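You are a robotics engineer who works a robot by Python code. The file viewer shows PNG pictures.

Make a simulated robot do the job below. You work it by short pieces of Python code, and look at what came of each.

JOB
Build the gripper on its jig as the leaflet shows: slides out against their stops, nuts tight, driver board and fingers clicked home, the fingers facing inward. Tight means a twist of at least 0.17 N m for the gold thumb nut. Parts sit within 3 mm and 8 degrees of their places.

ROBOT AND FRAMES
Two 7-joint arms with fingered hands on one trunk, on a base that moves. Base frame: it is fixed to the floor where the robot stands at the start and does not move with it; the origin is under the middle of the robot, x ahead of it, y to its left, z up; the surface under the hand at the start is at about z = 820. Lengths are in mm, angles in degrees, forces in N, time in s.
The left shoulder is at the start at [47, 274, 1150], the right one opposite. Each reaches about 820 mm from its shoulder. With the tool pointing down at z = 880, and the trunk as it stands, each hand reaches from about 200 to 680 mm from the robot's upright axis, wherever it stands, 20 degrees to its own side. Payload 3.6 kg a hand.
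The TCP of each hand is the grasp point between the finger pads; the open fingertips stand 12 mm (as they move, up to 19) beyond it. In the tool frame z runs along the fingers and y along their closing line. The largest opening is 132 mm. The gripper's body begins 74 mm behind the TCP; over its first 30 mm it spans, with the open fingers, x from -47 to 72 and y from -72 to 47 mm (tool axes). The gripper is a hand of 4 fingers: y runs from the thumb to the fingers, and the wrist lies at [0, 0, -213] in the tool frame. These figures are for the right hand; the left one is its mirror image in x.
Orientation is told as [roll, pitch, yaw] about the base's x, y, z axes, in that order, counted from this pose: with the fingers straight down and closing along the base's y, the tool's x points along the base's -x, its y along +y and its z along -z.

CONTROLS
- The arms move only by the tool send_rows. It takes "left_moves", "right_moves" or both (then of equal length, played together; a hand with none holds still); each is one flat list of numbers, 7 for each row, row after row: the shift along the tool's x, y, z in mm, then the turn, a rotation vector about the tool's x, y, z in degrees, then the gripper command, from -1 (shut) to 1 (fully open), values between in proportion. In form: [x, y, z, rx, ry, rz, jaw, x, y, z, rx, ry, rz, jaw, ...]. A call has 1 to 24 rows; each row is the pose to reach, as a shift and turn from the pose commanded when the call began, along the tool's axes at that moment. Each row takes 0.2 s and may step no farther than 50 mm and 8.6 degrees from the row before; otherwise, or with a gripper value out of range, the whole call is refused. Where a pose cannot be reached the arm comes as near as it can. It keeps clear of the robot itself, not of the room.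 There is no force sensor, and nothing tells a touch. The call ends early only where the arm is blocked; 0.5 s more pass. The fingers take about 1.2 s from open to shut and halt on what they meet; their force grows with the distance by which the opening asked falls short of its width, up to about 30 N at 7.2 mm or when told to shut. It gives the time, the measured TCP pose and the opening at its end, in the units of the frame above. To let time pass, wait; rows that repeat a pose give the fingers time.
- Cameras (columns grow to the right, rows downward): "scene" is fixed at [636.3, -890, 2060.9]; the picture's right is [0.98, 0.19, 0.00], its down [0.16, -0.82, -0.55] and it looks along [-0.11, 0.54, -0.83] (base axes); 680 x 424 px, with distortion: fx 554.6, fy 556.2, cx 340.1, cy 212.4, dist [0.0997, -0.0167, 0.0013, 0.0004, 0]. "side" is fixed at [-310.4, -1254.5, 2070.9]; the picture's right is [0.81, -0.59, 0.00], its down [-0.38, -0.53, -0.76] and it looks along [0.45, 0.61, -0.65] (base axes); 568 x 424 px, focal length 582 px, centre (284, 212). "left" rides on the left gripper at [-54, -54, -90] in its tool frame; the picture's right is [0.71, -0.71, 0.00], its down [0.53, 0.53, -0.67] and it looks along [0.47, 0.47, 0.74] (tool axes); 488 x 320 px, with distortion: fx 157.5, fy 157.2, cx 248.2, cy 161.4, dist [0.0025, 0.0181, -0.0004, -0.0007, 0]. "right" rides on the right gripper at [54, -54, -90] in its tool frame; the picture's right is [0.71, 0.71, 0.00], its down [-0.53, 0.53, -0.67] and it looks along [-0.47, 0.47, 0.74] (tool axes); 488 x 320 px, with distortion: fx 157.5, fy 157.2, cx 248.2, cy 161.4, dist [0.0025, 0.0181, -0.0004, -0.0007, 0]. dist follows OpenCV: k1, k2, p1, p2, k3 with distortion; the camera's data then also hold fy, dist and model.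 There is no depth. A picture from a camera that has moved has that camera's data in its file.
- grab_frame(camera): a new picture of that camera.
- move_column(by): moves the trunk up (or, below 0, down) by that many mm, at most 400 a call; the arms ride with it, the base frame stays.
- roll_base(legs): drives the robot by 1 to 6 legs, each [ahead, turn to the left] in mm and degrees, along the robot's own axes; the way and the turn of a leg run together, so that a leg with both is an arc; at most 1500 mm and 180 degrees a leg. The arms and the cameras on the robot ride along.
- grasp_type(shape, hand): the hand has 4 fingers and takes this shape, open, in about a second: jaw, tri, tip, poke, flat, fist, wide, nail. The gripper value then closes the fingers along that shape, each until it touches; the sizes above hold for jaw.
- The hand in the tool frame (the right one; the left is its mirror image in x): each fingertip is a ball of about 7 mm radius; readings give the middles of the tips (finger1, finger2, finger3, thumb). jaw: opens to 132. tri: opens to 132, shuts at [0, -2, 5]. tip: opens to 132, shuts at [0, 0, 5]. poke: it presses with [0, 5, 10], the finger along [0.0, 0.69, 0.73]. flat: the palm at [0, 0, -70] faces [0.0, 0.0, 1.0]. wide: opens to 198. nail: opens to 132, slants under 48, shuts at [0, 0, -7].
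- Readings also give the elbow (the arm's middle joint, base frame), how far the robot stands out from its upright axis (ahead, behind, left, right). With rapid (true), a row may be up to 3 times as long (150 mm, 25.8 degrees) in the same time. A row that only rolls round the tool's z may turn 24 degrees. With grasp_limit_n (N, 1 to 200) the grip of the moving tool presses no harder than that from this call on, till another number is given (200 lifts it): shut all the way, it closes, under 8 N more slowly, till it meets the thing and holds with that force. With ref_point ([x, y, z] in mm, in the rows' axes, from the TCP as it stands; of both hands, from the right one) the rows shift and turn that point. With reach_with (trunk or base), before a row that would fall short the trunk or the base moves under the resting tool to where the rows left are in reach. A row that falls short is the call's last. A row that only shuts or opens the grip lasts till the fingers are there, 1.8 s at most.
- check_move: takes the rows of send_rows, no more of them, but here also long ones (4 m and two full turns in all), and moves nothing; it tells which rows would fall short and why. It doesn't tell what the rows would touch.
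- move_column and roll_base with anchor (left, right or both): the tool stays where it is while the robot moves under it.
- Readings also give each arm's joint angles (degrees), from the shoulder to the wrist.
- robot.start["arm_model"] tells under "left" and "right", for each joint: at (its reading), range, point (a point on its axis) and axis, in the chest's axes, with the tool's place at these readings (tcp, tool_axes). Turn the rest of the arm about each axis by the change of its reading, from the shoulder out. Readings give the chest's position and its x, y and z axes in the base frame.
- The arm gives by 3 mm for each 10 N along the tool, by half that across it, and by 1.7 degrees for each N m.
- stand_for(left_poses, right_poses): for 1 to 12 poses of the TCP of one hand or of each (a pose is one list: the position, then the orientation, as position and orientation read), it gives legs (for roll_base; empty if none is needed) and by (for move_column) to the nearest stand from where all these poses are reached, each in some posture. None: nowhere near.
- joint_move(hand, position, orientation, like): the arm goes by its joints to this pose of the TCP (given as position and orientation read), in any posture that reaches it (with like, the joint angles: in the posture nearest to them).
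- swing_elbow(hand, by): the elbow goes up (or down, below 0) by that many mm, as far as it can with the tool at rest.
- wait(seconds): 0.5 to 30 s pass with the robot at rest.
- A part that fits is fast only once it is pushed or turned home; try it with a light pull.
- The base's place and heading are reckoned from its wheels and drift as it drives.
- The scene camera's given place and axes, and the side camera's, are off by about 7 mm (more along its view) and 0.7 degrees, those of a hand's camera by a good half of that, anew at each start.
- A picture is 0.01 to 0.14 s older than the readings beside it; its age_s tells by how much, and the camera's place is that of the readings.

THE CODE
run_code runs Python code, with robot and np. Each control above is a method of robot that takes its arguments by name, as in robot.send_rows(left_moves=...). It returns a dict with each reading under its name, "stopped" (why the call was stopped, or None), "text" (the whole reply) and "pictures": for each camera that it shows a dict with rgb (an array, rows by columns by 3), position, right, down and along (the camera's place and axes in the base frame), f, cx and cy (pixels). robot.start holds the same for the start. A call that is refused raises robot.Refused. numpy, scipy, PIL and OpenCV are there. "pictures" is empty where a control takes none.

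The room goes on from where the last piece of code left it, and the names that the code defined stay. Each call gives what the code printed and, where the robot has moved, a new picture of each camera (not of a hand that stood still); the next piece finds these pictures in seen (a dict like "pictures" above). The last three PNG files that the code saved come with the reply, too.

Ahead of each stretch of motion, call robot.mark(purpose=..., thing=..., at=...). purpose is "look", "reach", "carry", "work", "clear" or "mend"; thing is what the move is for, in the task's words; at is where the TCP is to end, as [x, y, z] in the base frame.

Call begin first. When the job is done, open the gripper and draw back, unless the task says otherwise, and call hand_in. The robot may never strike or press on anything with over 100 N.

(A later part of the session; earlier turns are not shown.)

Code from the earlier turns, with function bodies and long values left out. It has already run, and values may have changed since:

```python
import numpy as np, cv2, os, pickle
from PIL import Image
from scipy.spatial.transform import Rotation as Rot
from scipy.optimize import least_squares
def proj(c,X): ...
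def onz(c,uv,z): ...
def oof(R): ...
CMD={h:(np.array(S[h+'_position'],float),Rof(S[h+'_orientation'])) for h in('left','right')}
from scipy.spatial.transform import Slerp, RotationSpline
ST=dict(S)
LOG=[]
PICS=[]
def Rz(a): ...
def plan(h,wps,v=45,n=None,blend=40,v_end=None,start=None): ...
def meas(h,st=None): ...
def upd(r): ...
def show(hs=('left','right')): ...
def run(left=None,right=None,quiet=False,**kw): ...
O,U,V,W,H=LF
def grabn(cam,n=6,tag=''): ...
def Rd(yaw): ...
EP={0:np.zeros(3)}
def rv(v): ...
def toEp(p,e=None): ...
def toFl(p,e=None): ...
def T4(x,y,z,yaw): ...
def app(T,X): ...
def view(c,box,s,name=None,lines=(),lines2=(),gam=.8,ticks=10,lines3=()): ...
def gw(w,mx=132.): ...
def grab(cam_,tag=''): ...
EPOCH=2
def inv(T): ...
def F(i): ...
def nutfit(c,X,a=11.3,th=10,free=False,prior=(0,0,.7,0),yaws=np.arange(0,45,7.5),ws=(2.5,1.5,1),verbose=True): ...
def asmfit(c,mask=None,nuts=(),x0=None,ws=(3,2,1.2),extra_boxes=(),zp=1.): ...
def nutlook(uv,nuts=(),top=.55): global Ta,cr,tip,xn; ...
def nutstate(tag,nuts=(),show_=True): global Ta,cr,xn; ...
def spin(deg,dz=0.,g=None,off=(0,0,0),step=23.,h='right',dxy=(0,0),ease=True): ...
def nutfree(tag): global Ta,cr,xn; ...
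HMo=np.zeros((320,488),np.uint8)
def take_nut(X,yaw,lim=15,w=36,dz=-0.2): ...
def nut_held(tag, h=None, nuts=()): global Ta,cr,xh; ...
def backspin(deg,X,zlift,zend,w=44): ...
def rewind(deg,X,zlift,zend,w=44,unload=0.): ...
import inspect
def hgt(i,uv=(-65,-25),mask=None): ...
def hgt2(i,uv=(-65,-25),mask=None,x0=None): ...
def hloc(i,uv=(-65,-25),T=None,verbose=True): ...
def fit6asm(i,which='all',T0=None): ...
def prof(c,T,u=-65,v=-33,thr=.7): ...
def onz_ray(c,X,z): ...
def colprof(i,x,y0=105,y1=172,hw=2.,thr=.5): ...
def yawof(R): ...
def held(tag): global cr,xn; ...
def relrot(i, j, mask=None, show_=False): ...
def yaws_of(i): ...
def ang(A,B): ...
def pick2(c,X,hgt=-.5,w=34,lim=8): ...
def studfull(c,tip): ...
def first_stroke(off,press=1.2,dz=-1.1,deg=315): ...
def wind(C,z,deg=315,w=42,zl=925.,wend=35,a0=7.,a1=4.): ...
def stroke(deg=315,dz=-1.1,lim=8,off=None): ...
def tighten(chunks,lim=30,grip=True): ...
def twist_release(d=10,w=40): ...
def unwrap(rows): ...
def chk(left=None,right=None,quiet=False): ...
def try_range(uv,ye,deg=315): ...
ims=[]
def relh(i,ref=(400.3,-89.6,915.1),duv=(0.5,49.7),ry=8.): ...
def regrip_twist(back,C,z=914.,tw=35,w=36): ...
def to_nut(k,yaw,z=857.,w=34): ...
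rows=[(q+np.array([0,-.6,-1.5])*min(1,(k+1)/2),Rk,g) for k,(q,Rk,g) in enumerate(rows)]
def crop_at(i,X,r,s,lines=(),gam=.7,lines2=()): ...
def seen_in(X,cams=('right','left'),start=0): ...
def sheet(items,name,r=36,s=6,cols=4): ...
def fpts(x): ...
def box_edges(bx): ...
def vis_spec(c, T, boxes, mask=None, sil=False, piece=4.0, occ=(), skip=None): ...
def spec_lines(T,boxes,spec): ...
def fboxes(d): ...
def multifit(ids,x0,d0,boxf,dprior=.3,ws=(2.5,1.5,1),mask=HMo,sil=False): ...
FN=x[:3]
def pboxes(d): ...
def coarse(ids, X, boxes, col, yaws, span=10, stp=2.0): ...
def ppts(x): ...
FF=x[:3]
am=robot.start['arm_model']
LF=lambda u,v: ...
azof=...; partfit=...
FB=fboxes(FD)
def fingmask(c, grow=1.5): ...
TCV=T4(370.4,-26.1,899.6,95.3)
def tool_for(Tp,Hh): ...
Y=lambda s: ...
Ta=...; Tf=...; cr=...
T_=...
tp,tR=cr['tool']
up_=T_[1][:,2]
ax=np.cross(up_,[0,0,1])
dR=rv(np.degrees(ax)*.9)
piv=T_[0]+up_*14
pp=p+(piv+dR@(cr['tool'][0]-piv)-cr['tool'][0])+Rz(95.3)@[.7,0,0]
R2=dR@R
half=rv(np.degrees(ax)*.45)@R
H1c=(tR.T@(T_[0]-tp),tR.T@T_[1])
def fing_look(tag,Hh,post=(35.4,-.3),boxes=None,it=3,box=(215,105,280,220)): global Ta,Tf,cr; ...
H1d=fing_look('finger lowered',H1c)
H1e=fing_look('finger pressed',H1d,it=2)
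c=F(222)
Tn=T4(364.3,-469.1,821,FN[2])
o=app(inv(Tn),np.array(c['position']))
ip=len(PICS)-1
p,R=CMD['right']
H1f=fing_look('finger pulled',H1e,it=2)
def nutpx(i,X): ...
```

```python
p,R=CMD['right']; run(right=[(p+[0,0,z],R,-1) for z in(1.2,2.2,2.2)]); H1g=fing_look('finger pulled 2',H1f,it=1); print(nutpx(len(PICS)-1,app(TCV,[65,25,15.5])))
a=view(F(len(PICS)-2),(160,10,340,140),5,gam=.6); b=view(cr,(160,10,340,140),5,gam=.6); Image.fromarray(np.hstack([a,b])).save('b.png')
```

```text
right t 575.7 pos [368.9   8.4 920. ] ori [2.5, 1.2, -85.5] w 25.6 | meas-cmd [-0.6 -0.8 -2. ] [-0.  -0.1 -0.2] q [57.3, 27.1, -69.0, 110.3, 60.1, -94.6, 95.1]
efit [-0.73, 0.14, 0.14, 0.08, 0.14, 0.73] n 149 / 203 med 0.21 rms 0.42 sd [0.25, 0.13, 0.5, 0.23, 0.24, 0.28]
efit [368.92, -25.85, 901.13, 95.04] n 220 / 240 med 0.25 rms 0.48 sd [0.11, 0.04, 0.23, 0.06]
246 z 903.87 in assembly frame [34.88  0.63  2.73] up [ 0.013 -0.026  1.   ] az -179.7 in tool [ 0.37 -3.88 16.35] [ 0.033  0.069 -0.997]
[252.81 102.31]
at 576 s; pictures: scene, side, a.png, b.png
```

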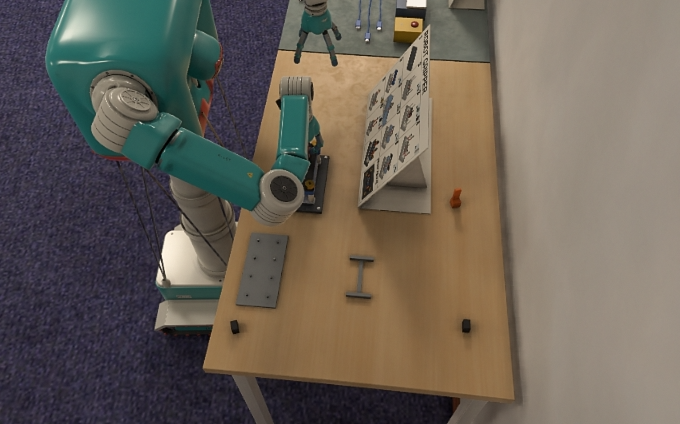

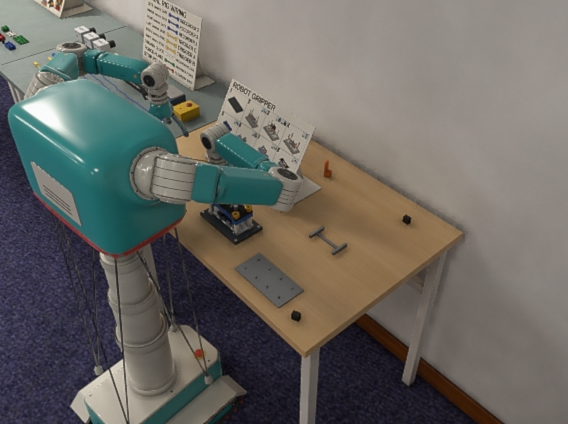

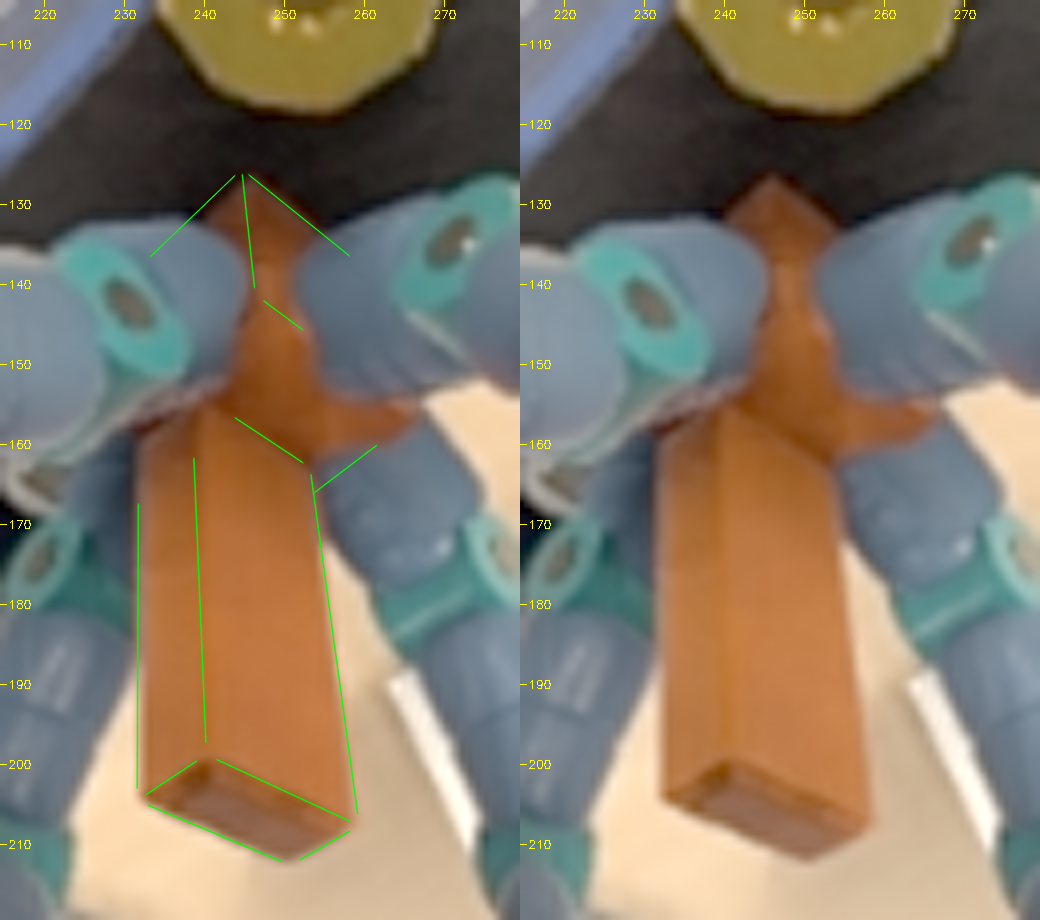

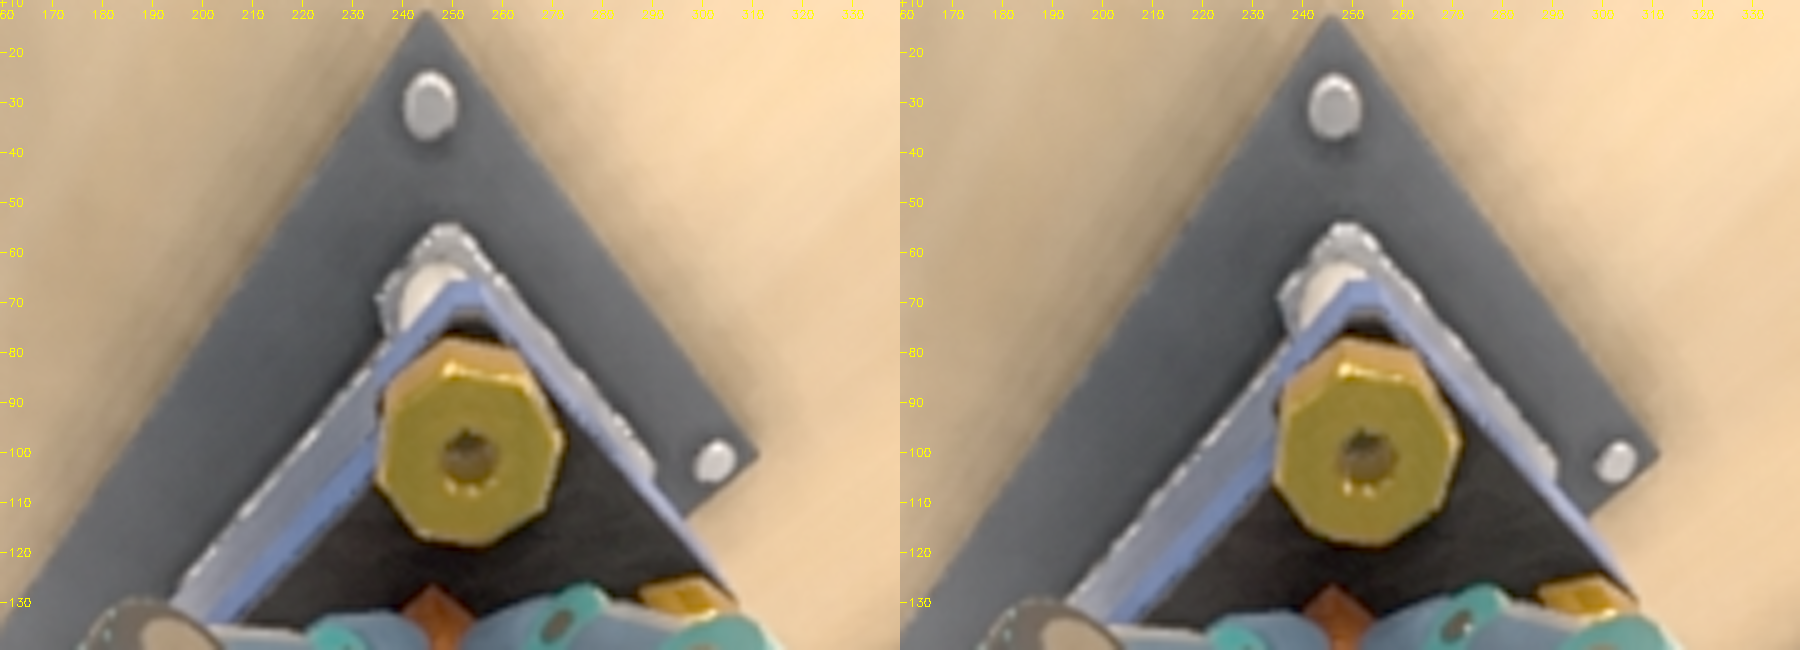

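```python
robot.mark(purpose='clear',thing='orange finger',at=[369.,8.5,918.])
p,R=CMD['right']; p=p+[-.3,-.5,-4.3]; run(right=[(p+[0,0,2],R,-1),(p,R,-1),(p,R,gw(40))]); print(ST['right_fingertips'])
H1h=fing_look('finger released',H1g,it=2)
```

```text
right t 577.6 pos [368.1   8.2 916.6] ori [2.5, 1.2, -85.6] w 39.6 | meas-cmd [-1.1 -0.5 -1.1] [-0.  -0.1 -0.3] q [57.0, 27.2, -69.2, 110.1, 59.8, -94.2, 94.9]
[[26.1, -0.2, 5.0], [0.0, 26.3, 5.2], [-25.7, 0.6, 5.7], [-0.4, -26.3, 5.6]]
efit [1.31, 0.6, -1.52, 0.73, 0.11, -2.34] n 264 / 312 med 0.21 rms 0.35 sd [0.11, 0.08, 0.29, 0.18, 0.17, 0.17]
efit [-0.01, -0.01, -0.02, -0.02, 0.0, 0.02] n 265 / 313 med 0.2 rms 0.35 sd [0.11, 0.08, 0.29, 0.18, 0.17, 0.17]
efit [367.93, -25.9, 901.64, 95.18] n 178 / 240 med 0.23 rms 0.41 sd [0.13, 0.04, 0.3, 0.07]
247 z 901.19 in assembly frame [34.47 -1.06 -0.45] up [0.013 0.013 1.   ] az -181.5 in tool [ 0.88 -2.51 15.71] [ 0.034  0.029 -0.999]
at 578 s; pictures: scene, right, side, a.png
```

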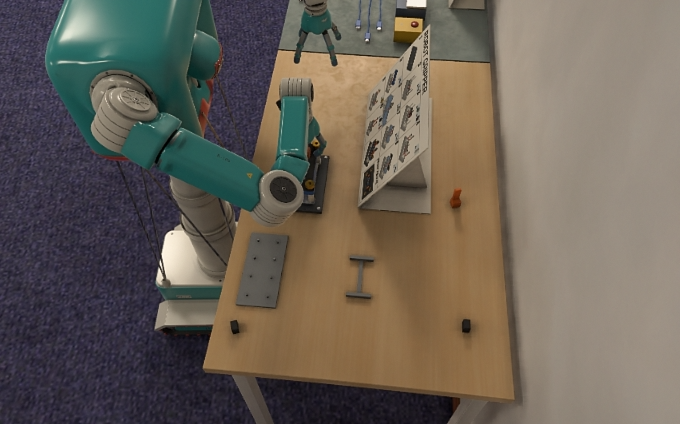

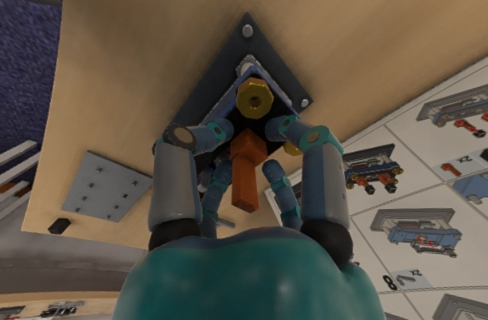

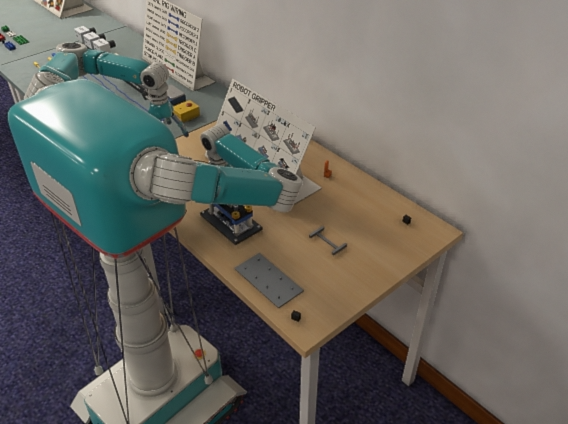

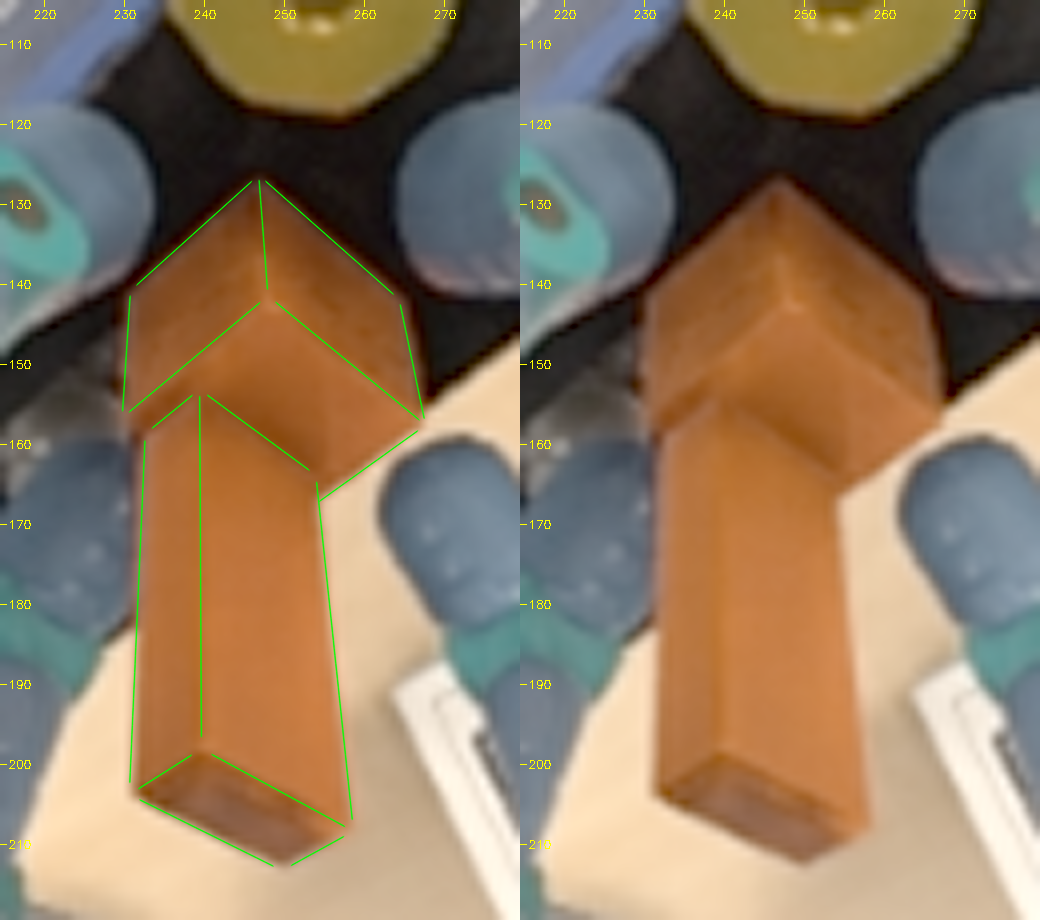

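```python
AM=am['right']; AP=np.array(AM['point']); AA=np.array(AM['axis']); AA/=np.linalg.norm(AA,axis=1,keepdims=True); AT=np.array(AM['at']); ARG=np.array(AM['range'])
def armfk(q,chest):
    R=np.eye(3); t=np.zeros(3); P=[]; AX=[]
    for i in range(7):
        P.append(R@AP[i]+t); AX.append(R@AA[i]); Ri=Rot.from_rotvec(AA[i]*(q[i]-AT[i]),degrees=True).as_matrix(); t=R@(AP[i]-Ri@AP[i])+t; R=R@Ri
    cp,cR=chest; return np.array(P)@cR.T+cp,np.array(AX)@cR.T,cR@(R@np.array(AM['tcp'])+t)+cp,cR@R@np.array(AM['tool_axes']).T
def chest_now(): return np.array(ST['chest position']),np.array(ST['chest axes']).T
P,AX,tp,tR=armfk(ST['right_joint angles'],chest_now()); print(tp.round(1),ST['right_position'],oof(tR).round(1),ST['right_orientation'],P[3].round(1),ST['right_elbow'],P[1].round(1))
def leafd(X):
    d=np.atleast_2d(X)-O; u=np.clip(d@U,38,460); v=np.clip(d@V,-3,297); return np.linalg.norm(d-u[:,None]*U-v[:,None]*V,axis=1)
def clear(q,chest):
    P,AX,tp,tR=armfk(q,chest); s=np.linspace(0,1,25)[:,None]; E,Wr=P[3],P[5]
    o={'fore':leafd(E+(Wr-E)*s).min()-44,'wrist':leafd(Wr+AX[5]*np.linspace(-22,22,5)[:,None]).min()-46,'upper':leafd(P[1]+(E-P[1])*s).min()-60,
       'hand':leafd(tp+(tR@[0,0,-1])*np.linspace(30,200,12)[:,None]).min()-60,'cam':leafd(tp+tR@[58,-58,-97]).min()-24}
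    return {k:int(round(v)) for k,v in o.items()}
def armik(p,R,chest,q0,elbow_up=None,wq=.02):
    def res(q):
        P,AX,tp,tR=armfk(q,chest); r=[tp-p,Rot.from_matrix(tR@R.T).as_rotvec(degrees=True)*4,(q-q0)*wq]
        if elbow_up is not None:
            n=(P[5]-P[1])/np.linalg.norm(P[5]-P[1]); e=P[3]-P[1]; e-=n*(e@n); z=np.array([0,0,1.])-n*n[2]; z/=np.linalg.norm(z); rgt=np.cross(n,z); r.append([(np.degrees(np.arctan2(e@rgt,e@z))-elbow_up)*.5])
        return np.concatenate(r)
    s=least_squares(res,np.clip(q0,ARG[:,0]+1,ARG[:,1]-1),bounds=(ARG[:,0],ARG[:,1])); return s.x,np.linalg.norm(s.fun[:6])
def chest_at(hd,z,bx=16.8,by=3.5): return np.array([bx,by,z]),Rz(hd)
tgt=np.array([FF[0],FF[1],839.])
for hd in(40,50,60,70,80):
    for z in(1135,1200,1260,1320):
        out=[]
        for sw in(0,45,90):
            q,e=armik(tgt,Rd(FF[2]),chest_at(hd,z),np.array([60,60,-90,50,60,-60,-40.]),sw); c_=clear(q,chest_at(hd,z)); out.append('sw%d '%sw+('--' if e>2 else str(min(c_.values()))+' '+min(c_,key=c_.get)+' q4=%d'%q[3]))
        print(hd,z,out)
```

```text
[367.7   7.7 918.8] [368.1, 8.2, 916.6] [  2.4   1.2 -85.6] [2.5, 1.2, -85.6] [ 381.3 -285.7 1118.9] [383.5, -286.3, 1118.5] [ 105.5 -264.2 1266.3]
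40 1135 ['sw0 --', 'sw45 -33 fore q4=39', 'sw90 -28 fore q4=39']
40 1200 ['sw0 --', 'sw45 --', 'sw90 -42 fore q4=26']
40 1260 ['sw0 --', 'sw45 --', 'sw90 --']
40 1320 ['sw0 --', 'sw45 --', 'sw90 --']
50 1135 ['sw0 --', 'sw45 -14 fore q4=61', 'sw90 -13 fore q4=61']
50 1200 ['sw0 --', 'sw45 -10 fore q4=54', 'sw90 -22 fore q4=53']
50 1260 ['sw0 --', 'sw45 -9 fore q4=42', 'sw90 -28 fore q4=42']
50 1320 ['sw0 --', 'sw45 --', 'sw90 --']
60 1135 ['sw0 --', 'sw45 -6 fore q4=73', 'sw90 -8 fore q4=72']
60 1200 ['sw0 --', 'sw45 0 fore q4=67', 'sw90 -15 fore q4=66']
60 1260 ['sw0 --', 'sw45 3 fore q4=59', 'sw90 -20 fore q4=58']
60 1320 ['sw0 --', 'sw45 2 fore q4=44', 'sw90 -20 fore q4=44']
70 1135 ['sw0 --', 'sw45 -2 fore q4=81', 'sw90 -8 fore q4=78']
70 1200 ['sw0 --', 'sw45 3 fore q4=75', 'sw90 -15 fore q4=73']
70 1260 ['sw0 --', 'sw45 7 fore q4=67', 'sw90 -19 fore q4=66']
70 1320 ['sw0 --', 'sw45 8 fore q4=55', 'sw90 -19 fore q4=54']
80 1135 ['sw0 --', 'sw45 -4 fore q4=82', 'sw90 -24 fore q4=79']
80 1200 ['sw0 --', 'sw45 3 fore q4=76', 'sw90 -20 fore q4=77']
80 1260 ['sw0 --', 'sw45 8 fore q4=69', 'sw90 -23 fore q4=69']
80 1320 ['sw0 --', 'sw45 10 fore q4=59', 'sw90 -20 fore q4=58']
at 578 s; pictures: none, as the robot has not moved
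```

```python
def lean(az_face,tilt,psi):
    # tool leaning with its wrist to the part's back side
    f=Rz(az_face)@[1,0,0]; return rv(np.cross([0,0,1],-f)*tilt)@Rd(psi)
tgt=np.array([FF[0],FF[1],841.])
for tilt in(15,20,25,30):
  for hd in(35,45,55):
    for z in(1135,1200,1260):
        out=[]
        for sw in(45,70,95,120):
            q,e=armik(tgt,lean(FF[2],tilt,FF[2]),chest_at(hd,z),np.array([60,60,-90,50,60,-60,-40.]),sw); c_=clear(q,chest_at(hd,z)); out.append('--' if e>2 else str(min(c_.values()))+min(c_,key=c_.get)[0]+'/%d'%q[3])
        print(tilt,hd,z,out)
print(q.round())
```

```text
15 35 1135 ['--', '--', '--', '--']
15 35 1200 ['--', '--', '--', '--']
15 35 1260 ['--', '--', '--', '--']
15 45 1135 ['--', '--', '20f/45', '18f/45']
15 45 1200 ['--', '--', '--', '--']
15 45 1260 ['--', '--', '--', '--']
15 55 1135 ['--', '25f/62', '29f/61', '27f/61']
15 55 1200 ['--', '--', '21f/54', '17f/54']
15 55 1260 ['--', '--', '--', '--']
20 35 1135 ['--', '--', '--', '--']
20 35 1200 ['--', '--', '--', '--']
20 35 1260 ['--', '--', '--', '--']
20 45 1135 ['--', '--', '--', '--']
20 45 1200 ['--', '--', '--', '--']
20 45 1260 ['--', '--', '--', '--']
20 55 1135 ['--', '--', '41f/58', '39f/58']
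20 55 1200 ['--', '--', '--', '--']
20 55 1260 ['--', '--', '--', '--']
25 35 1135 ['--', '--', '--', '--']
25 35 1200 ['--', '--', '--', '--']
25 35 1260 ['--', '--', '--', '--']
25 45 1135 ['--', '--', '--', '--']
25 45 1200 ['--', '--', '--', '--']
25 45 1260 ['--', '--', '--', '--']
25 55 1135 ['--', '--', '--', '--']
25 55 1200 ['--', '--', '--', '--']
25 55 1260 ['22f/31', '25f/30', '24f/30', '21f/30']
30 35 1135 ['--', '--', '--', '--']
30 35 1200 ['--', '--', '--', '--']
30 35 1260 ['--', '--', '--', '--']
30 45 1135 ['--', '--', '--', '--']
30 45 1200 ['--', '--', '--', '--']
30 45 1260 ['--', '--', '--', '--']
30 55 1135 ['--', '--', '--', '--']
30 55 1200 ['41f/42', '48f/41', '--', '--']
30 55 1260 ['17f/16', '18f/15', '17f/14', '15f/13']
[ 35.  54. -10.  13. -93.  80. -23.]
at 578 s; pictures: none, as the robot has not moved
```

```python
def fastfk(q,chest):
    R=np.eye(3); t=np.zeros(3); P=np.empty((7,3)); AX=np.empty((7,3)); th=np.radians(np.asarray(q)-AT)
    for i in range(7):
        P[i]=R@AP[i]+t; AX[i]=R@AA[i]; K=KK[i]; Ri=np.eye(3)+np.sin(th[i])*K+(1-np.cos(th[i]))*K@K; t=R@(AP[i]-Ri@AP[i])+t; R=R@Ri
    cp,cR=chest; return P@cR.T+cp,AX@cR.T,cR@(R@ATCP+t)+cp,cR@R@ATAX
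KK=[np.array([[0,-a[2],a[1]],[a[2],0,-a[0]],[-a[1],a[0],0]]) for a in AA]; ATCP=np.array(AM['tcp']); ATAX=np.array(AM['tool_axes']).T; armfk=fastfk
def dls(p,R,chest,q,it=40,lim=True):
    q=np.array(q,float)
    for _ in range(it):
        P,AX,tp,tR=armfk(q,chest); e=np.r_[p-tp,Rot.from_matrix(R@tR.T).as_rotvec()*250]; n=np.linalg.norm(e)
        if n<.05: break
        J=np.vstack([np.cross(AX,tp-P).T,AX.T*250]); e=e*min(1,80/n); dq=np.degrees(J.T@np.linalg.solve(J@J.T+25*np.eye(6),e)); q=q+dq
        if lim: q=np.clip(q,ARG[:,0],ARG[:,1])
    return q,n
def swivel(q,chest):
    P=armfk(q,chest)[0]; n=(P[5]-P[1])/np.linalg.norm(P[5]-P[1]); e=P[3]-P[1]; e-=n*(e@n); z=np.array([0,0,1.])-n*n[2]; z/=np.linalg.norm(z); return np.degrees(np.arctan2(e@np.cross(n,z),e@z))
rng=np.random.default_rng(0)
def sols(p,R,chest,n=40):
    out=[]
    for _ in range(n):
        q,e=dls(p,R,chest,rng.uniform([-20,10,-140,30,-150,-100,-150],[150,130,40,110,150,100,150]),it=60)
        if e<.1: out.append((round(swivel(q,chest)),min(clear(q,chest).values()),q.round().astype(int).tolist()))
    return sorted(out)
print(swivel(ST['right_joint angles'],chest_now()))
for tilt,hd,z in((20,45,1135),(20,50,1180),(25,45,1135),(25,50,1180)):
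    s_=[x for x in sols(tgt,lean(FF[2],tilt,FF[2]),chest_at(hd,z)) if x[2][5]<0 and x[2][4]>0]; print(tilt,hd,z); [print('   ',x) for x in s_[::max(len(s_)//6,1)]]
```

```text
110.06202495406097
20 45 1135
20 50 1180
    (33, 19, [72, 71, -124, 47, 164, -58, 166])
    (33, 19, [72, 71, -123, 47, 164, -58, 166])
    (35, 20, [71, 71, -121, 47, 162, -58, 166])
25 45 1135
    (-162, -3, [52, 35, 52, 38, 6, -107, 163])
    (176, 12, [47, 40, 32, 38, 29, -104, 170])
    (179, 10, [48, 39, 35, 38, 26, -105, 169])
25 50 1180
    (-174, 0, [40, 38, 48, 42, 19, -104, 164])
    (38, 29, [66, 71, -114, 42, 164, -62, 163])
    (38, 29, [66, 71, -114, 42, 164, -62, 163])
    (59, 36, [54, 72, -85, 42, 141, -66, 171])
    (59, 36, [54, 72, -85, 42, 141, -66, 171])
at 578 s; pictures: none, as the robot has not moved
```

```python
for tilt,hd,z in((15,50,1150),(20,40,1135),(20,45,1135),(20,50,1135),(20,50,1180),(20,55,1180),(25,45,1135),(25,50,1150)):
    s_=[x for x in sols(tgt,lean(FF[2],tilt,FF[2]-90),chest_at(hd,z),30) if x[2][5]<0 and x[2][4]>0 and 20<x[0]<170]; print(tilt,hd,z); [print('   ',x) for x in s_[::max(len(s_)//4,1)]]
print([ (l['t'],l['chest position'],l['robot x, y, heading']) for l in LOG if 'chest position' in l][::12])
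```

```text
15 50 1150
    (52, 16, [68, 77, -103, 54, 137, -60, -88])
    (58, 18, [63, 77, -92, 54, 130, -63, -86])
    (59, 18, [62, 77, -90, 54, 129, -63, -86])
    (75, 21, [50, 76, -65, 54, 113, -70, -81])
    (137, 16, [32, 53, 5, 53, 58, -98, -83])
    (161, -1, [35, 43, 25, 53, 35, -106, -91])
20 40 1135
    (76, 15, [67, 54, -78, 26, 122, -78, -95])
    (82, 15, [65, 54, -71, 26, 115, -79, -94])
    (103, 15, [61, 51, -48, 25, 95, -84, -93])
    (113, 15, [59, 50, -38, 25, 86, -86, -93])
    (134, 12, [57, 46, -16, 25, 65, -90, -94])
    (143, 10, [57, 44, -7, 25, 56, -92, -95])
    (148, 9, [57, 43, -2, 25, 51, -93, -96])
20 45 1135
    (67, 27, [64, 68, -84, 43, 129, -70, -90])
    (77, 29, [58, 67, -70, 43, 118, -74, -88])
    (84, 30, [55, 66, -62, 43, 112, -76, -87])
    (103, 31, [48, 62, -39, 42, 94, -83, -85])
    (121, 29, [45, 56, -19, 42, 77, -90, -86])
    (138, 23, [43, 51, -3, 42, 62, -96, -88])
20 50 1135
    (33, 20, [81, 75, -131, 52, 164, -59, -103])
    (45, 26, [73, 77, -113, 53, 150, -61, -96])
    (72, 34, [51, 78, -69, 53, 122, -70, -86])
    (74, 35, [50, 77, -66, 53, 120, -71, -85])
    (119, 36, [33, 62, -10, 52, 79, -91, -82])
20 50 1180
    (36, 20, [70, 71, -120, 47, 161, -58, -103])
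    (52, 25, [61, 73, -97, 47, 143, -61, -96])
    (73, 29, [47, 72, -66, 47, 121, -68, -89])
    (93, 31, [38, 67, -40, 46, 101, -76, -86])
20 55 1180
    (34, 24, [68, 80, -120, 54, 161, -54, -104])
    (59, 31, [45, 82, -77, 55, 133, -61, -92])
    (70, 33, [36, 80, -59, 54, 122, -65, -88])
    (161, 8, [26, 45, 34, 54, 39, -104, -94])
25 45 1135
    (43, 30, [73, 66, -114, 38, 159, -68, -103])
    (98, 41, [50, 63, -44, 38, 104, -82, -90])
    (116, 39, [46, 58, -25, 38, 87, -88, -89])
    (121, 38, [45, 57, -19, 38, 82, -90, -90])
25 50 1150
    (38, 32, [71, 74, -119, 47, 164, -62, -106])
    (74, 44, [47, 75, -64, 47, 125, -71, -92])
    (87, 46, [41, 72, -47, 47, 114, -76, -89])
    (102, 47, [35, 67, -28, 46, 99, -82, -87])
    (103, 47, [35, 67, -28, 46, 98, -82, -87])
[(4.9, [9.4, -0.4, 1118.1], [-0.7, 1.1, 0.1]), (30.0, [25.4, -19.0, 1122.6], [17.6, -25.8, 39.8]), (56.1, [23.4, 4.9, 1127.8], [16.8, 3.4, 11.0]), (81.6, [23.6, 3.7, 1124.4], [16.8, 3.4, 11.0]), (102.4, [23.8, 5.2, 1128.7], [16.8, 3.4, 11.0]), (126.4, [15.9, 3.9, 1247.4], [16.8, 3.4, 11.0]), (151.1, [17.0, 4.0, 1243.4], [16.8, 3.5, 11.0]), (172.0, [17.2, 3.6, 1243.1], [16.7, 3.5, 11.0]), (194.2, [16.1, 4.1, 1243.2], [16.8, 3.5, 11.0]), (216.8, [17.6, 4.0, 1245.4], [16.8, 3.5, 11.0]), (242.4, [16.8, 2.9, 1240.5], [16.8, 3.5, 11.0]), (263.8, [18.4, 3.5, 1241.1], [16.8, 3.5, 11.0]), (283.3, [18.2, 4.6, 1242.7], [16.8, 3.5, 11.0]), (311.3, [17.4, 3.4, 1242.8], [16.8, 3.5, 11.0]), (339.6, [17.0, 3.4, 1241.4], [16.8, 3.5, 11.0]), (362.8, [17.8, 3.5, 1240.7], [16.8, 3.5, 11.0]), (396.2, [17.1, 3.6, 1242.0], [16.8, 3.5, 11.0]), (424.7, [17.8, 2.9, 1248.3], [16.8, 3.5, 11.0]), (456.6, [17.4, 3.9, 1254.2], [16.8, 3.5, 11.0]), (482.2, [17.4, 3.5, 1253.0], [16.8, 3.5, 11.0]), (513.3, [17.1, 2.8, 1262.8], [16.8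, 3.5, 11.0]), (549.2, [15.8, 3.2, 1260.3], [16.8, 3.5, 11.0]), (574.7, [17.1, 3.6, 1256.2], [16.8, 3.5, 11.0])]
at 578 s; pictures: none, as the robot has not moved
```

```python
TILT=22.; RG=lean(FF[2],TILT,FF[2]-90)
p,R=CMD['right']; sl=Slerp([0,1],Rot.from_matrix(np.array([R,RG]))); Y=lambda s:sl(s).as_matrix()
robot.mark(purpose='reach',thing='orange finger',at=[float(FF[0]),float(FF[1]),841.])
wp=[([p[0]-1,p[1]-1,950],R,gw(46)),([p[0]-1,p[1]-2,990],R,gw(48)),([425,-195,1015],Y(.55),gw(50)),([620,-225,1040],RG,gw(50))]
pl=plan('right',wp,v=44,blend=14); print(len(pl))
if 'every row' in chk(right=pl):
    run(right=pl); print(clear(ST['right_joint angles'],chest_now()),swivel(ST['right_joint angles'],chest_now()),ST['chest position'])
```

```text
18
every row is in reach
right t 581.6 pos [ 620.9 -223.6 1038.6] ori [22.1, 0.1, 23.0] w 49.7 | meas-cmd [ 0.9  1.4 -1.4] [ 0.1  0.1 -0.2] q [63.8, 54.4, -49.5, 61.7, 98.8, -92.6, -84.0]
{'fore': 238, 'wrist': 228, 'upper': 411, 'hand': 113, 'cam': 252} 103.62325005492823 [16.6, 3.8, 1254.0]
at 582 s; pictures: scene, right, side
```

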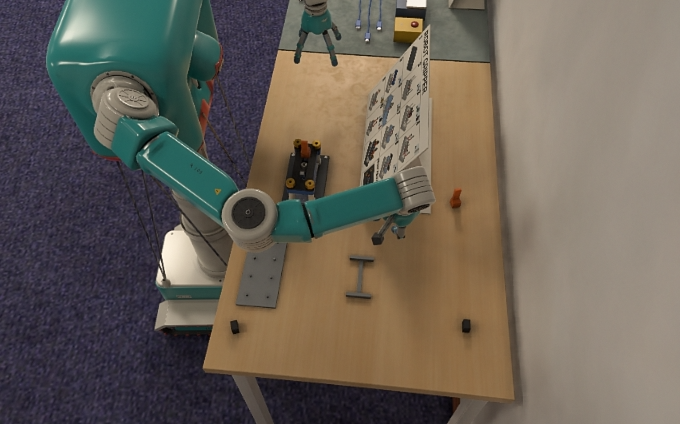

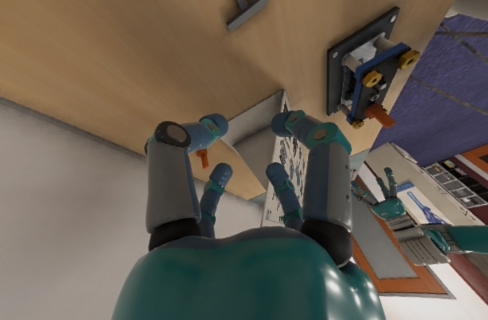

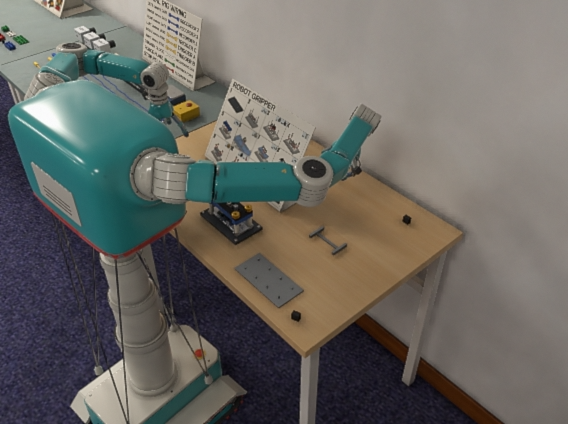

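```python
r=robot.move_column(by=-108); upd(r); print(r['stopped']); 
for h in('left','right'): CMD[h]=meas(h)
show(); print(ST['chest position'],ST['left_elbow'])
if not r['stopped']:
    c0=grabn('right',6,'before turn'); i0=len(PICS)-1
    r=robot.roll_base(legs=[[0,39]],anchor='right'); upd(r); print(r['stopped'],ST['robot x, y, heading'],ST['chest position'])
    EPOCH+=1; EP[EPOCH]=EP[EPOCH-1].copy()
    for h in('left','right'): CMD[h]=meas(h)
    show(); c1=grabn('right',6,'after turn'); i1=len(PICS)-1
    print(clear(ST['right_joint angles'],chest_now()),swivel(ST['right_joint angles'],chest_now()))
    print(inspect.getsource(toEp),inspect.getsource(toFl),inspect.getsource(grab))
```

```text
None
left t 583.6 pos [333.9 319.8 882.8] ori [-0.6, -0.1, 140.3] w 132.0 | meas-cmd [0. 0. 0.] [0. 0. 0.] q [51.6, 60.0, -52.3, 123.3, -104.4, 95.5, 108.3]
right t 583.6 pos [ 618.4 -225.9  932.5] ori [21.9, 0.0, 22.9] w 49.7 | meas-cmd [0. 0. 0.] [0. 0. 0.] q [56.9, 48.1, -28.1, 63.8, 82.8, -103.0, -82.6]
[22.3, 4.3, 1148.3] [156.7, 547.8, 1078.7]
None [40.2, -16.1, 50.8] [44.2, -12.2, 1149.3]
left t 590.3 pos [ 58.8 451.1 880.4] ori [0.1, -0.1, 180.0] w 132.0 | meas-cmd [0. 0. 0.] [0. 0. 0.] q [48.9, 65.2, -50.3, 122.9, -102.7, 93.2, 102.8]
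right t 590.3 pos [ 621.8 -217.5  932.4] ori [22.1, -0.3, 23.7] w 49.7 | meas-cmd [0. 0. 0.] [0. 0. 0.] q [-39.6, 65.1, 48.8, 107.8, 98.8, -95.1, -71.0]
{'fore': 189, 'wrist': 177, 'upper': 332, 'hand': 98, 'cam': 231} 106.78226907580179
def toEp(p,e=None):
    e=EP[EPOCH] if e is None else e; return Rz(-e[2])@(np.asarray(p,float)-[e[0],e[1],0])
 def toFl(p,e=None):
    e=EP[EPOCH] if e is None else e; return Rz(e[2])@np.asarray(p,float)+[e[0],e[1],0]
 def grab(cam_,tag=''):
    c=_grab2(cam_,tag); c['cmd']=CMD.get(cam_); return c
at 590 s; pictures: scene, right, left, side
```

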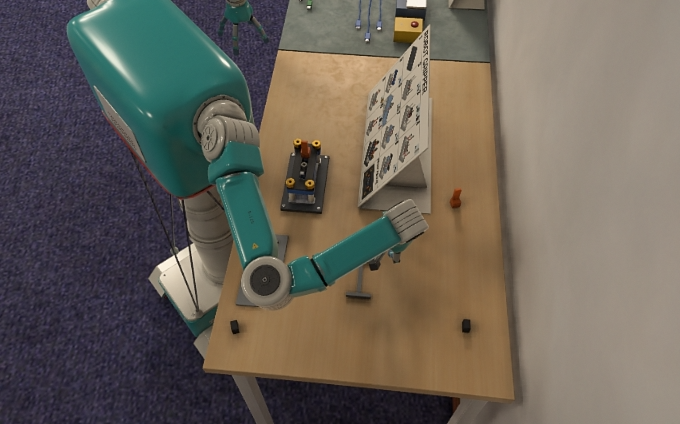

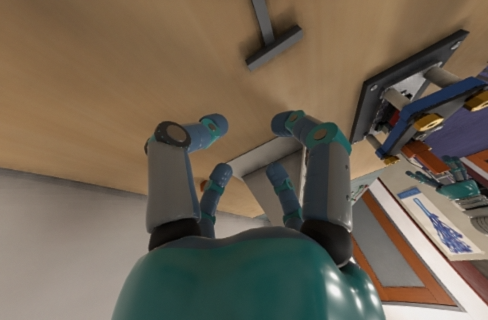

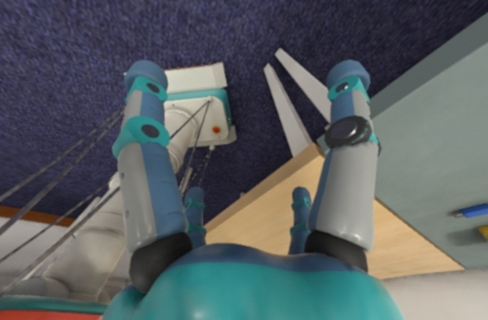

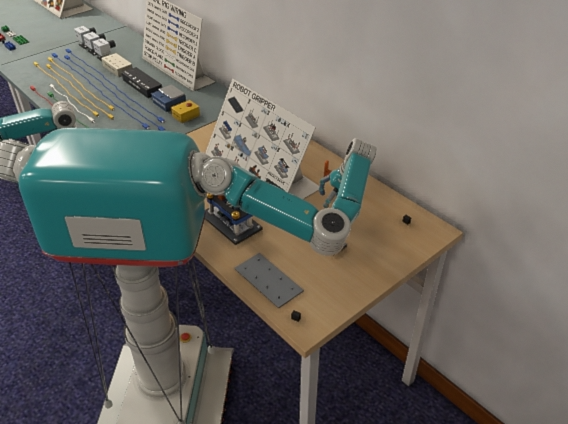

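```python
NU=[(a,b) for a in(-65,65) for b in(-25,25)]
x=relrot(i0,i1); a,b=F(i0),F(i1); print('by readings',(b['tool'][0]-a['tool'][0]).round(2),Rot.from_matrix(b['tool'][1]@a['tool'][1].T).as_rotvec(degrees=True).round(2))
ims=[]
for i in(i0,i1):
    T,L=asmfit(F(i),mask=HMo,nuts=NU,ws=(5,3,2,1.2),zp=3); ims.append(view(F(i),(330,20,488,190),5,lines=L,gam=.6))
Image.fromarray(np.hstack(ims)).save('a.png')
def sim(rows,q=None,ch=None):
    q=np.array(ST['right_joint angles']) if q is None else q; ch=ch or chest_now(); out=[]
    for p,R,g in rows:
        q,e=dls(np.array(p),R,ch,q); c_=clear(q,ch); out.append((np.round(p).astype(int).tolist(),min(c_,key=c_.get),min(c_.values()),round(swivel(q,ch)),round(e,1)))
    return out,q
ax=RG[:,2]; tg=np.array([FF[0],FF[1],836.])-ax*4
rows=[(tg+np.array(d),RG,0) for d in([-60,-170,90],[-10,-90,75],[0,-10,68],[0,0,60],[0,0,30],[0,0,0])]
o,q=sim(rows); [print(t) for t in o]; print(q.round(),tg)
```

```text
Traceback (most recent call last):
  File "code254", line 2, in <module>
    x=relrot(i0,i1); a,b=F(i0),F(i1); print('by readings',(b['tool'][0]-a['tool'][0]).round(2),Rot.from_matrix(b['tool'][1]@a['tool'][1].T).as_rotvec(degrees=True).round(2))
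  File "code184", line 20, in relrot
    s=least_squares(res,np.zeros(6),loss='cauchy',f_scale=.15); e=np.abs(s.fun[:-3])
ValueError: Residuals are not finite in the initial point.
at 590 s; pictures: none, as the robot has not moved
```

```python
NU=[(a,b) for a in(-65,65) for b in(-25,25)]
ims=[]
for i in(i0,i1):
    T,L=asmfit(F(i),mask=HMo,nuts=NU,ws=(5,3,2,1.2),zp=3); ims.append(view(F(i),(330,20,488,190),5,lines=L,gam=.6))
Image.fromarray(np.hstack(ims)).save('a.png')
def sim(rows,q=None,ch=None):
    q=np.array(ST['right_joint angles']) if q is None else q; ch=ch or chest_now(); out=[]
    for p,R,g in rows:
        q,e=dls(np.array(p),R,ch,q); c_=clear(q,ch); out.append((np.round(p).astype(int).tolist(),min(c_,key=c_.get),min(c_.values()),round(swivel(q,ch)),round(e,1)))
    return out,q
ax=RG[:,2]; tg=np.array([FF[0],FF[1],836.])-ax*4
rows=[(tg+np.array(d),RG,0) for d in([-60,-170,90],[-10,-90,75],[0,-10,68],[0,0,60],[0,0,30],[0,0,0])]
o,q=sim(rows); [print(t) for t in o]; print(q.round(),tg)
```

```text
efit [370.02, -26.67, 898.61, 95.19] n 563 / 587 med 0.23 rms 0.43 sd [0.18, 0.2, 0.13, 0.07]
efit [370.73, -22.39, 899.25, 95.95] n 557 / 587 med 0.23 rms 0.41 sd [0.18, 0.2, 0.13, 0.07]
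([716, -190, 930], 'hand', 105, 102, np.float64(0.0))
([766, -110, 915], 'hand', 87, 101, np.float64(0.0))
([776, -30, 908], 'fore', 63, 108, np.float64(0.0))
([776, -20, 900], 'fore', 54, 108, np.float64(0.0))
([776, -20, 870], 'fore', 54, 108, np.float64(0.0))
([776, -20, 840], 'fore', 58, 108, np.float64(0.0))
[ 27.  67. -16.  62.  90. -83. -76.] [776.32189709 -19.91508007 839.70873542]
at 590 s; pictures: a.png
```

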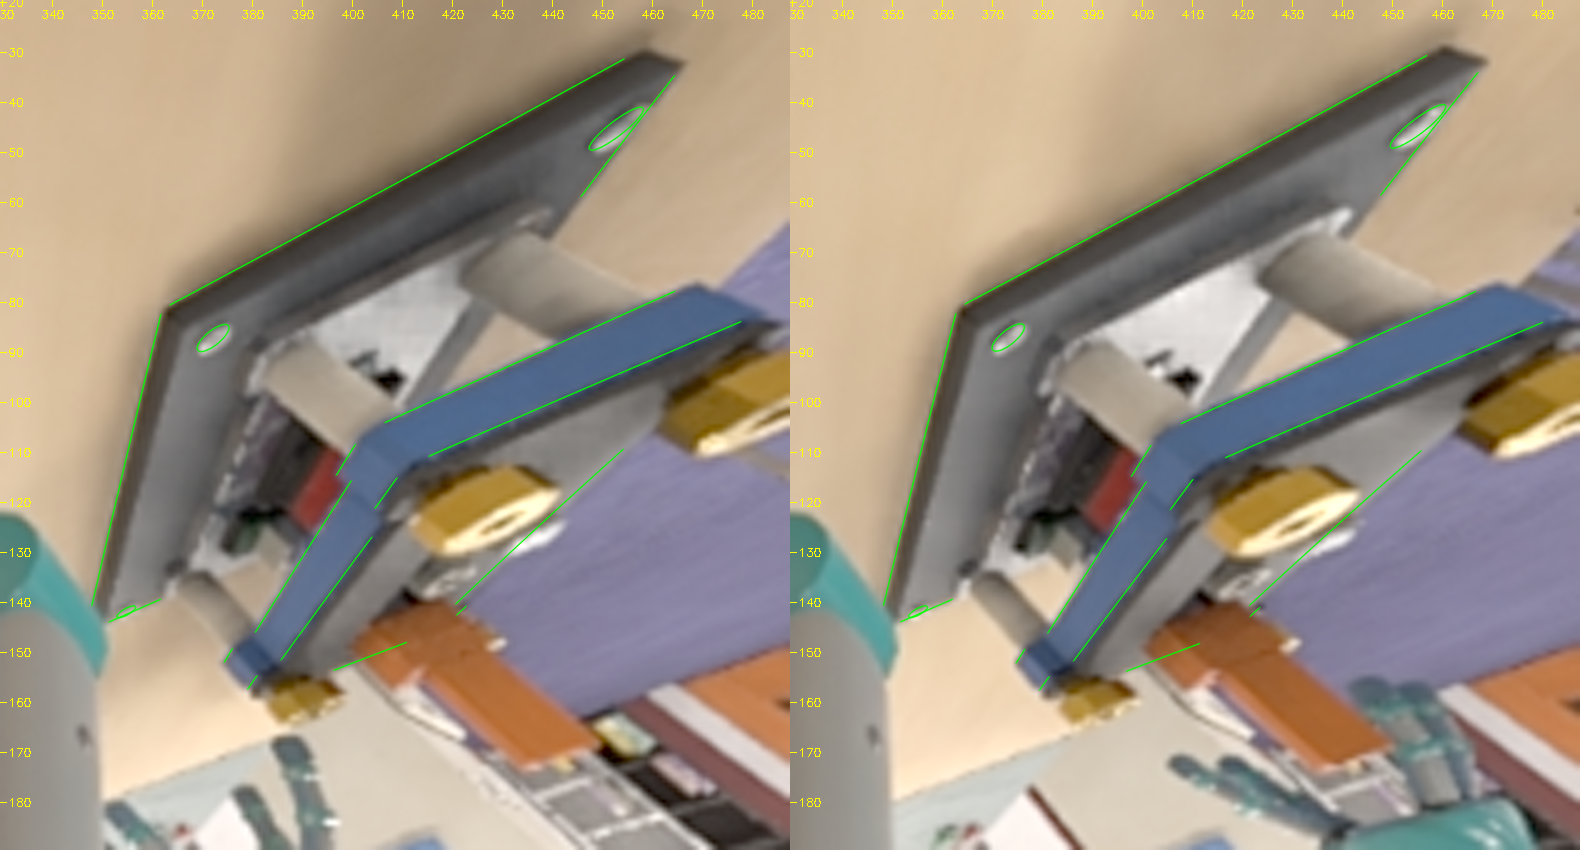

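```python
e0=EP[EPOCH].copy(); dth=95.19-95.95; t_=np.array([370.02,-26.67,0])-Rz(dth)@[370.73,-22.39,0]
EP[EPOCH]=np.r_[(Rz(dth)@[e0[0],e0[1],0]+t_)[:2],e0[2]+dth]; print(EP[EPOCH])
def RtoEp(R): return Rz(-EP[EPOCH][2])@R
TILT=14.; RGf=lean(FF[2],TILT,FF[2]-90); tgf=np.array([FF[0],FF[1],835.5])-RGf[:,2]*4
RG=RtoEp(RGf); tg=toEp(tgf); print(tg)
p,R=CMD['right']
wp=[(tg+[-25,-125,85],R,gw(52)),(tg+[0,-4,72],RG,gw(54)),(tg+[0,0,55],RG,gw(54)),(tg+[0,0,32],RG,gw(52))]
pl=plan('right',wp,v=40,blend=25,v_end=6); print(len(pl)); o,q=sim(pl+[(tg,RG,0)]); print([(t[1],t[2]) for t in o])
if 'every row' in chk(right=pl) and min(t[2] for t in o)>28:
    run(right=pl[:-4]); print(clear(ST['right_joint angles'],chest_now()),swivel(ST['right_joint angles'],chest_now()))
    cr=grabn('right',8,'far finger hover'); cr=F(len(PICS)-1); Tf,L=partfit(cr,T4(FF[0],FF[1],821,FF[2]),FB,mask=fingmask(cr),ws=(6,4,2.5,1.5,1)); print(Tf[0].round(2),round(azof(Tf),1),cr['tool'][0].round(2))
    q=proj(cr,[Tf[0]+[0,0,25]])[0]; view(cr,(q[0]-55,q[1]-50,q[0]+55,q[1]+60),8,'a.png',lines=L,gam=.7)
```

```text
[-0.25069881  0.56549424 -0.79050871]
[776.56550973  -9.27969438 839.38118291]
11
[('hand', 92), ('hand', 83), ('hand', 78), ('hand', 82), ('hand', 85), ('hand', 68), ('hand', 54), ('fore', 45), ('fore', 27), ('fore', 25), ('fore', 25), ('fore', 30)]
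every row is in reach
at 590 s; pictures: scene, side
```

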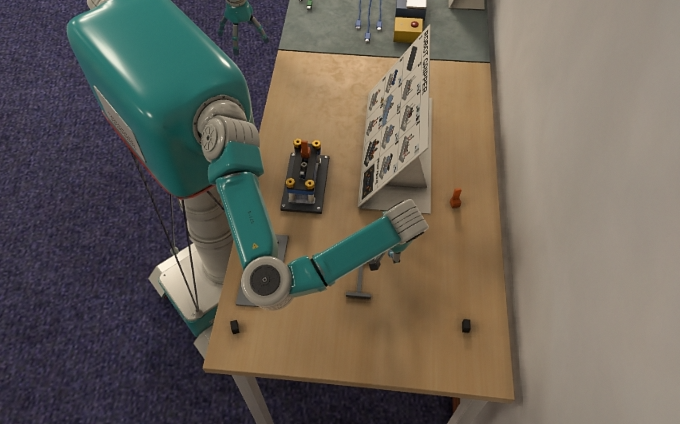

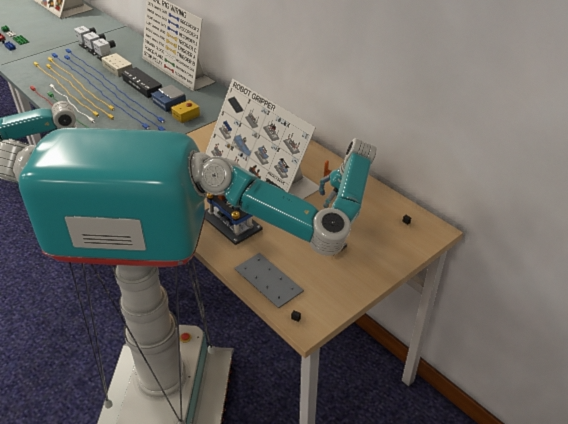

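```python
def chest_fl():
    cp,cR=chest_now(); return toFl(cp),Rz(EP[EPOCH][2])@cR
def sim(rows,q=None):
    q=np.array(ST['right_joint angles']) if q is None else q; ch=chest_now(); cf=chest_fl(); out=[]
    for p,R,g in rows:
        q,e=dls(np.array(p),R,ch,q); c_=clear(q,cf); out.append((np.round(p).astype(int).tolist(),min(c_,key=c_.get),min(c_.values()),round(swivel(q,ch)),round(e,1)))
    return out,q
TILT=16.; RGf=lean(FF[2],TILT,FF[2]-90); tgf=np.array([FF[0],FF[1],835.5])-RGf[:,2]*4
RG=RtoEp(RGf); tg=toEp(tgf); print(tg)
p,R=CMD['right']
wp=[(tg+[-25,-125,85],R,gw(52)),(tg+[1,-6,72],RG,gw(54)),(tg+[1,-3,58],RG,gw(54))]
pl=plan('right',wp,v=40,blend=25,v_end=6); print(len(pl)); o,q=sim(pl+[(tg,RG,0)]); print([(t[1],t[2]) for t in o])
if 'every row' in chk(right=pl) and min(t[2] for t in o)>28:
    run(right=pl); print(clear(ST['right_joint angles'],chest_fl()),swivel(ST['right_joint angles'],chest_now()))
    cr=grabn('right',8,'far finger hover'); cr=F(len(PICS)-1); Tf,L=partfit(cr,T4(FF[0],FF[1],821,FF[2]),FB,mask=fingmask(cr),ws=(6,4,2.5,1.5,1)); print(Tf[0].round(2),round(azof(Tf),1),cr['tool'][0].round(2))
    q=proj(cr,[Tf[0]+[0,0,25]])[0]; view(cr,(q[0]-55,q[1]-50,q[0]+55,q[1]+60),8,'a.png',lines=L,gam=.7)
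```

```text
[776.62032859  -9.40291211 839.34504678]
10
[('hand', 99), ('hand', 90), ('hand', 85), ('hand', 87), ('hand', 89), ('hand', 71), ('hand', 58), ('fore', 54), ('fore', 43), ('fore', 41), ('fore', 41)]
every row is in reach
right t 592.7 pos [778.7 -11.5 896.2] ori [16.1, 0.0, 24.0] w 53.1 | meas-cmd [ 1.1  0.9 -1.1] [0.1 0.  0. ] q [31.5, 68.9, -13.2, 67.3, 83.5, -92.6, -69.3]
{'fore': 41, 'wrist': 64, 'upper': 143, 'hand': 58, 'cam': 108} 112.4320448805563
efit [-1.32, -1.26, -0.3] n 281 / 312 med 0.13 rms 0.26 sd [0.03, 0.07, 0.3]
[774.41 -19.79 821.  ] 112.9 [777.91 -21.49 896.39]
at 593 s; pictures: scene, right, side, a.png
```

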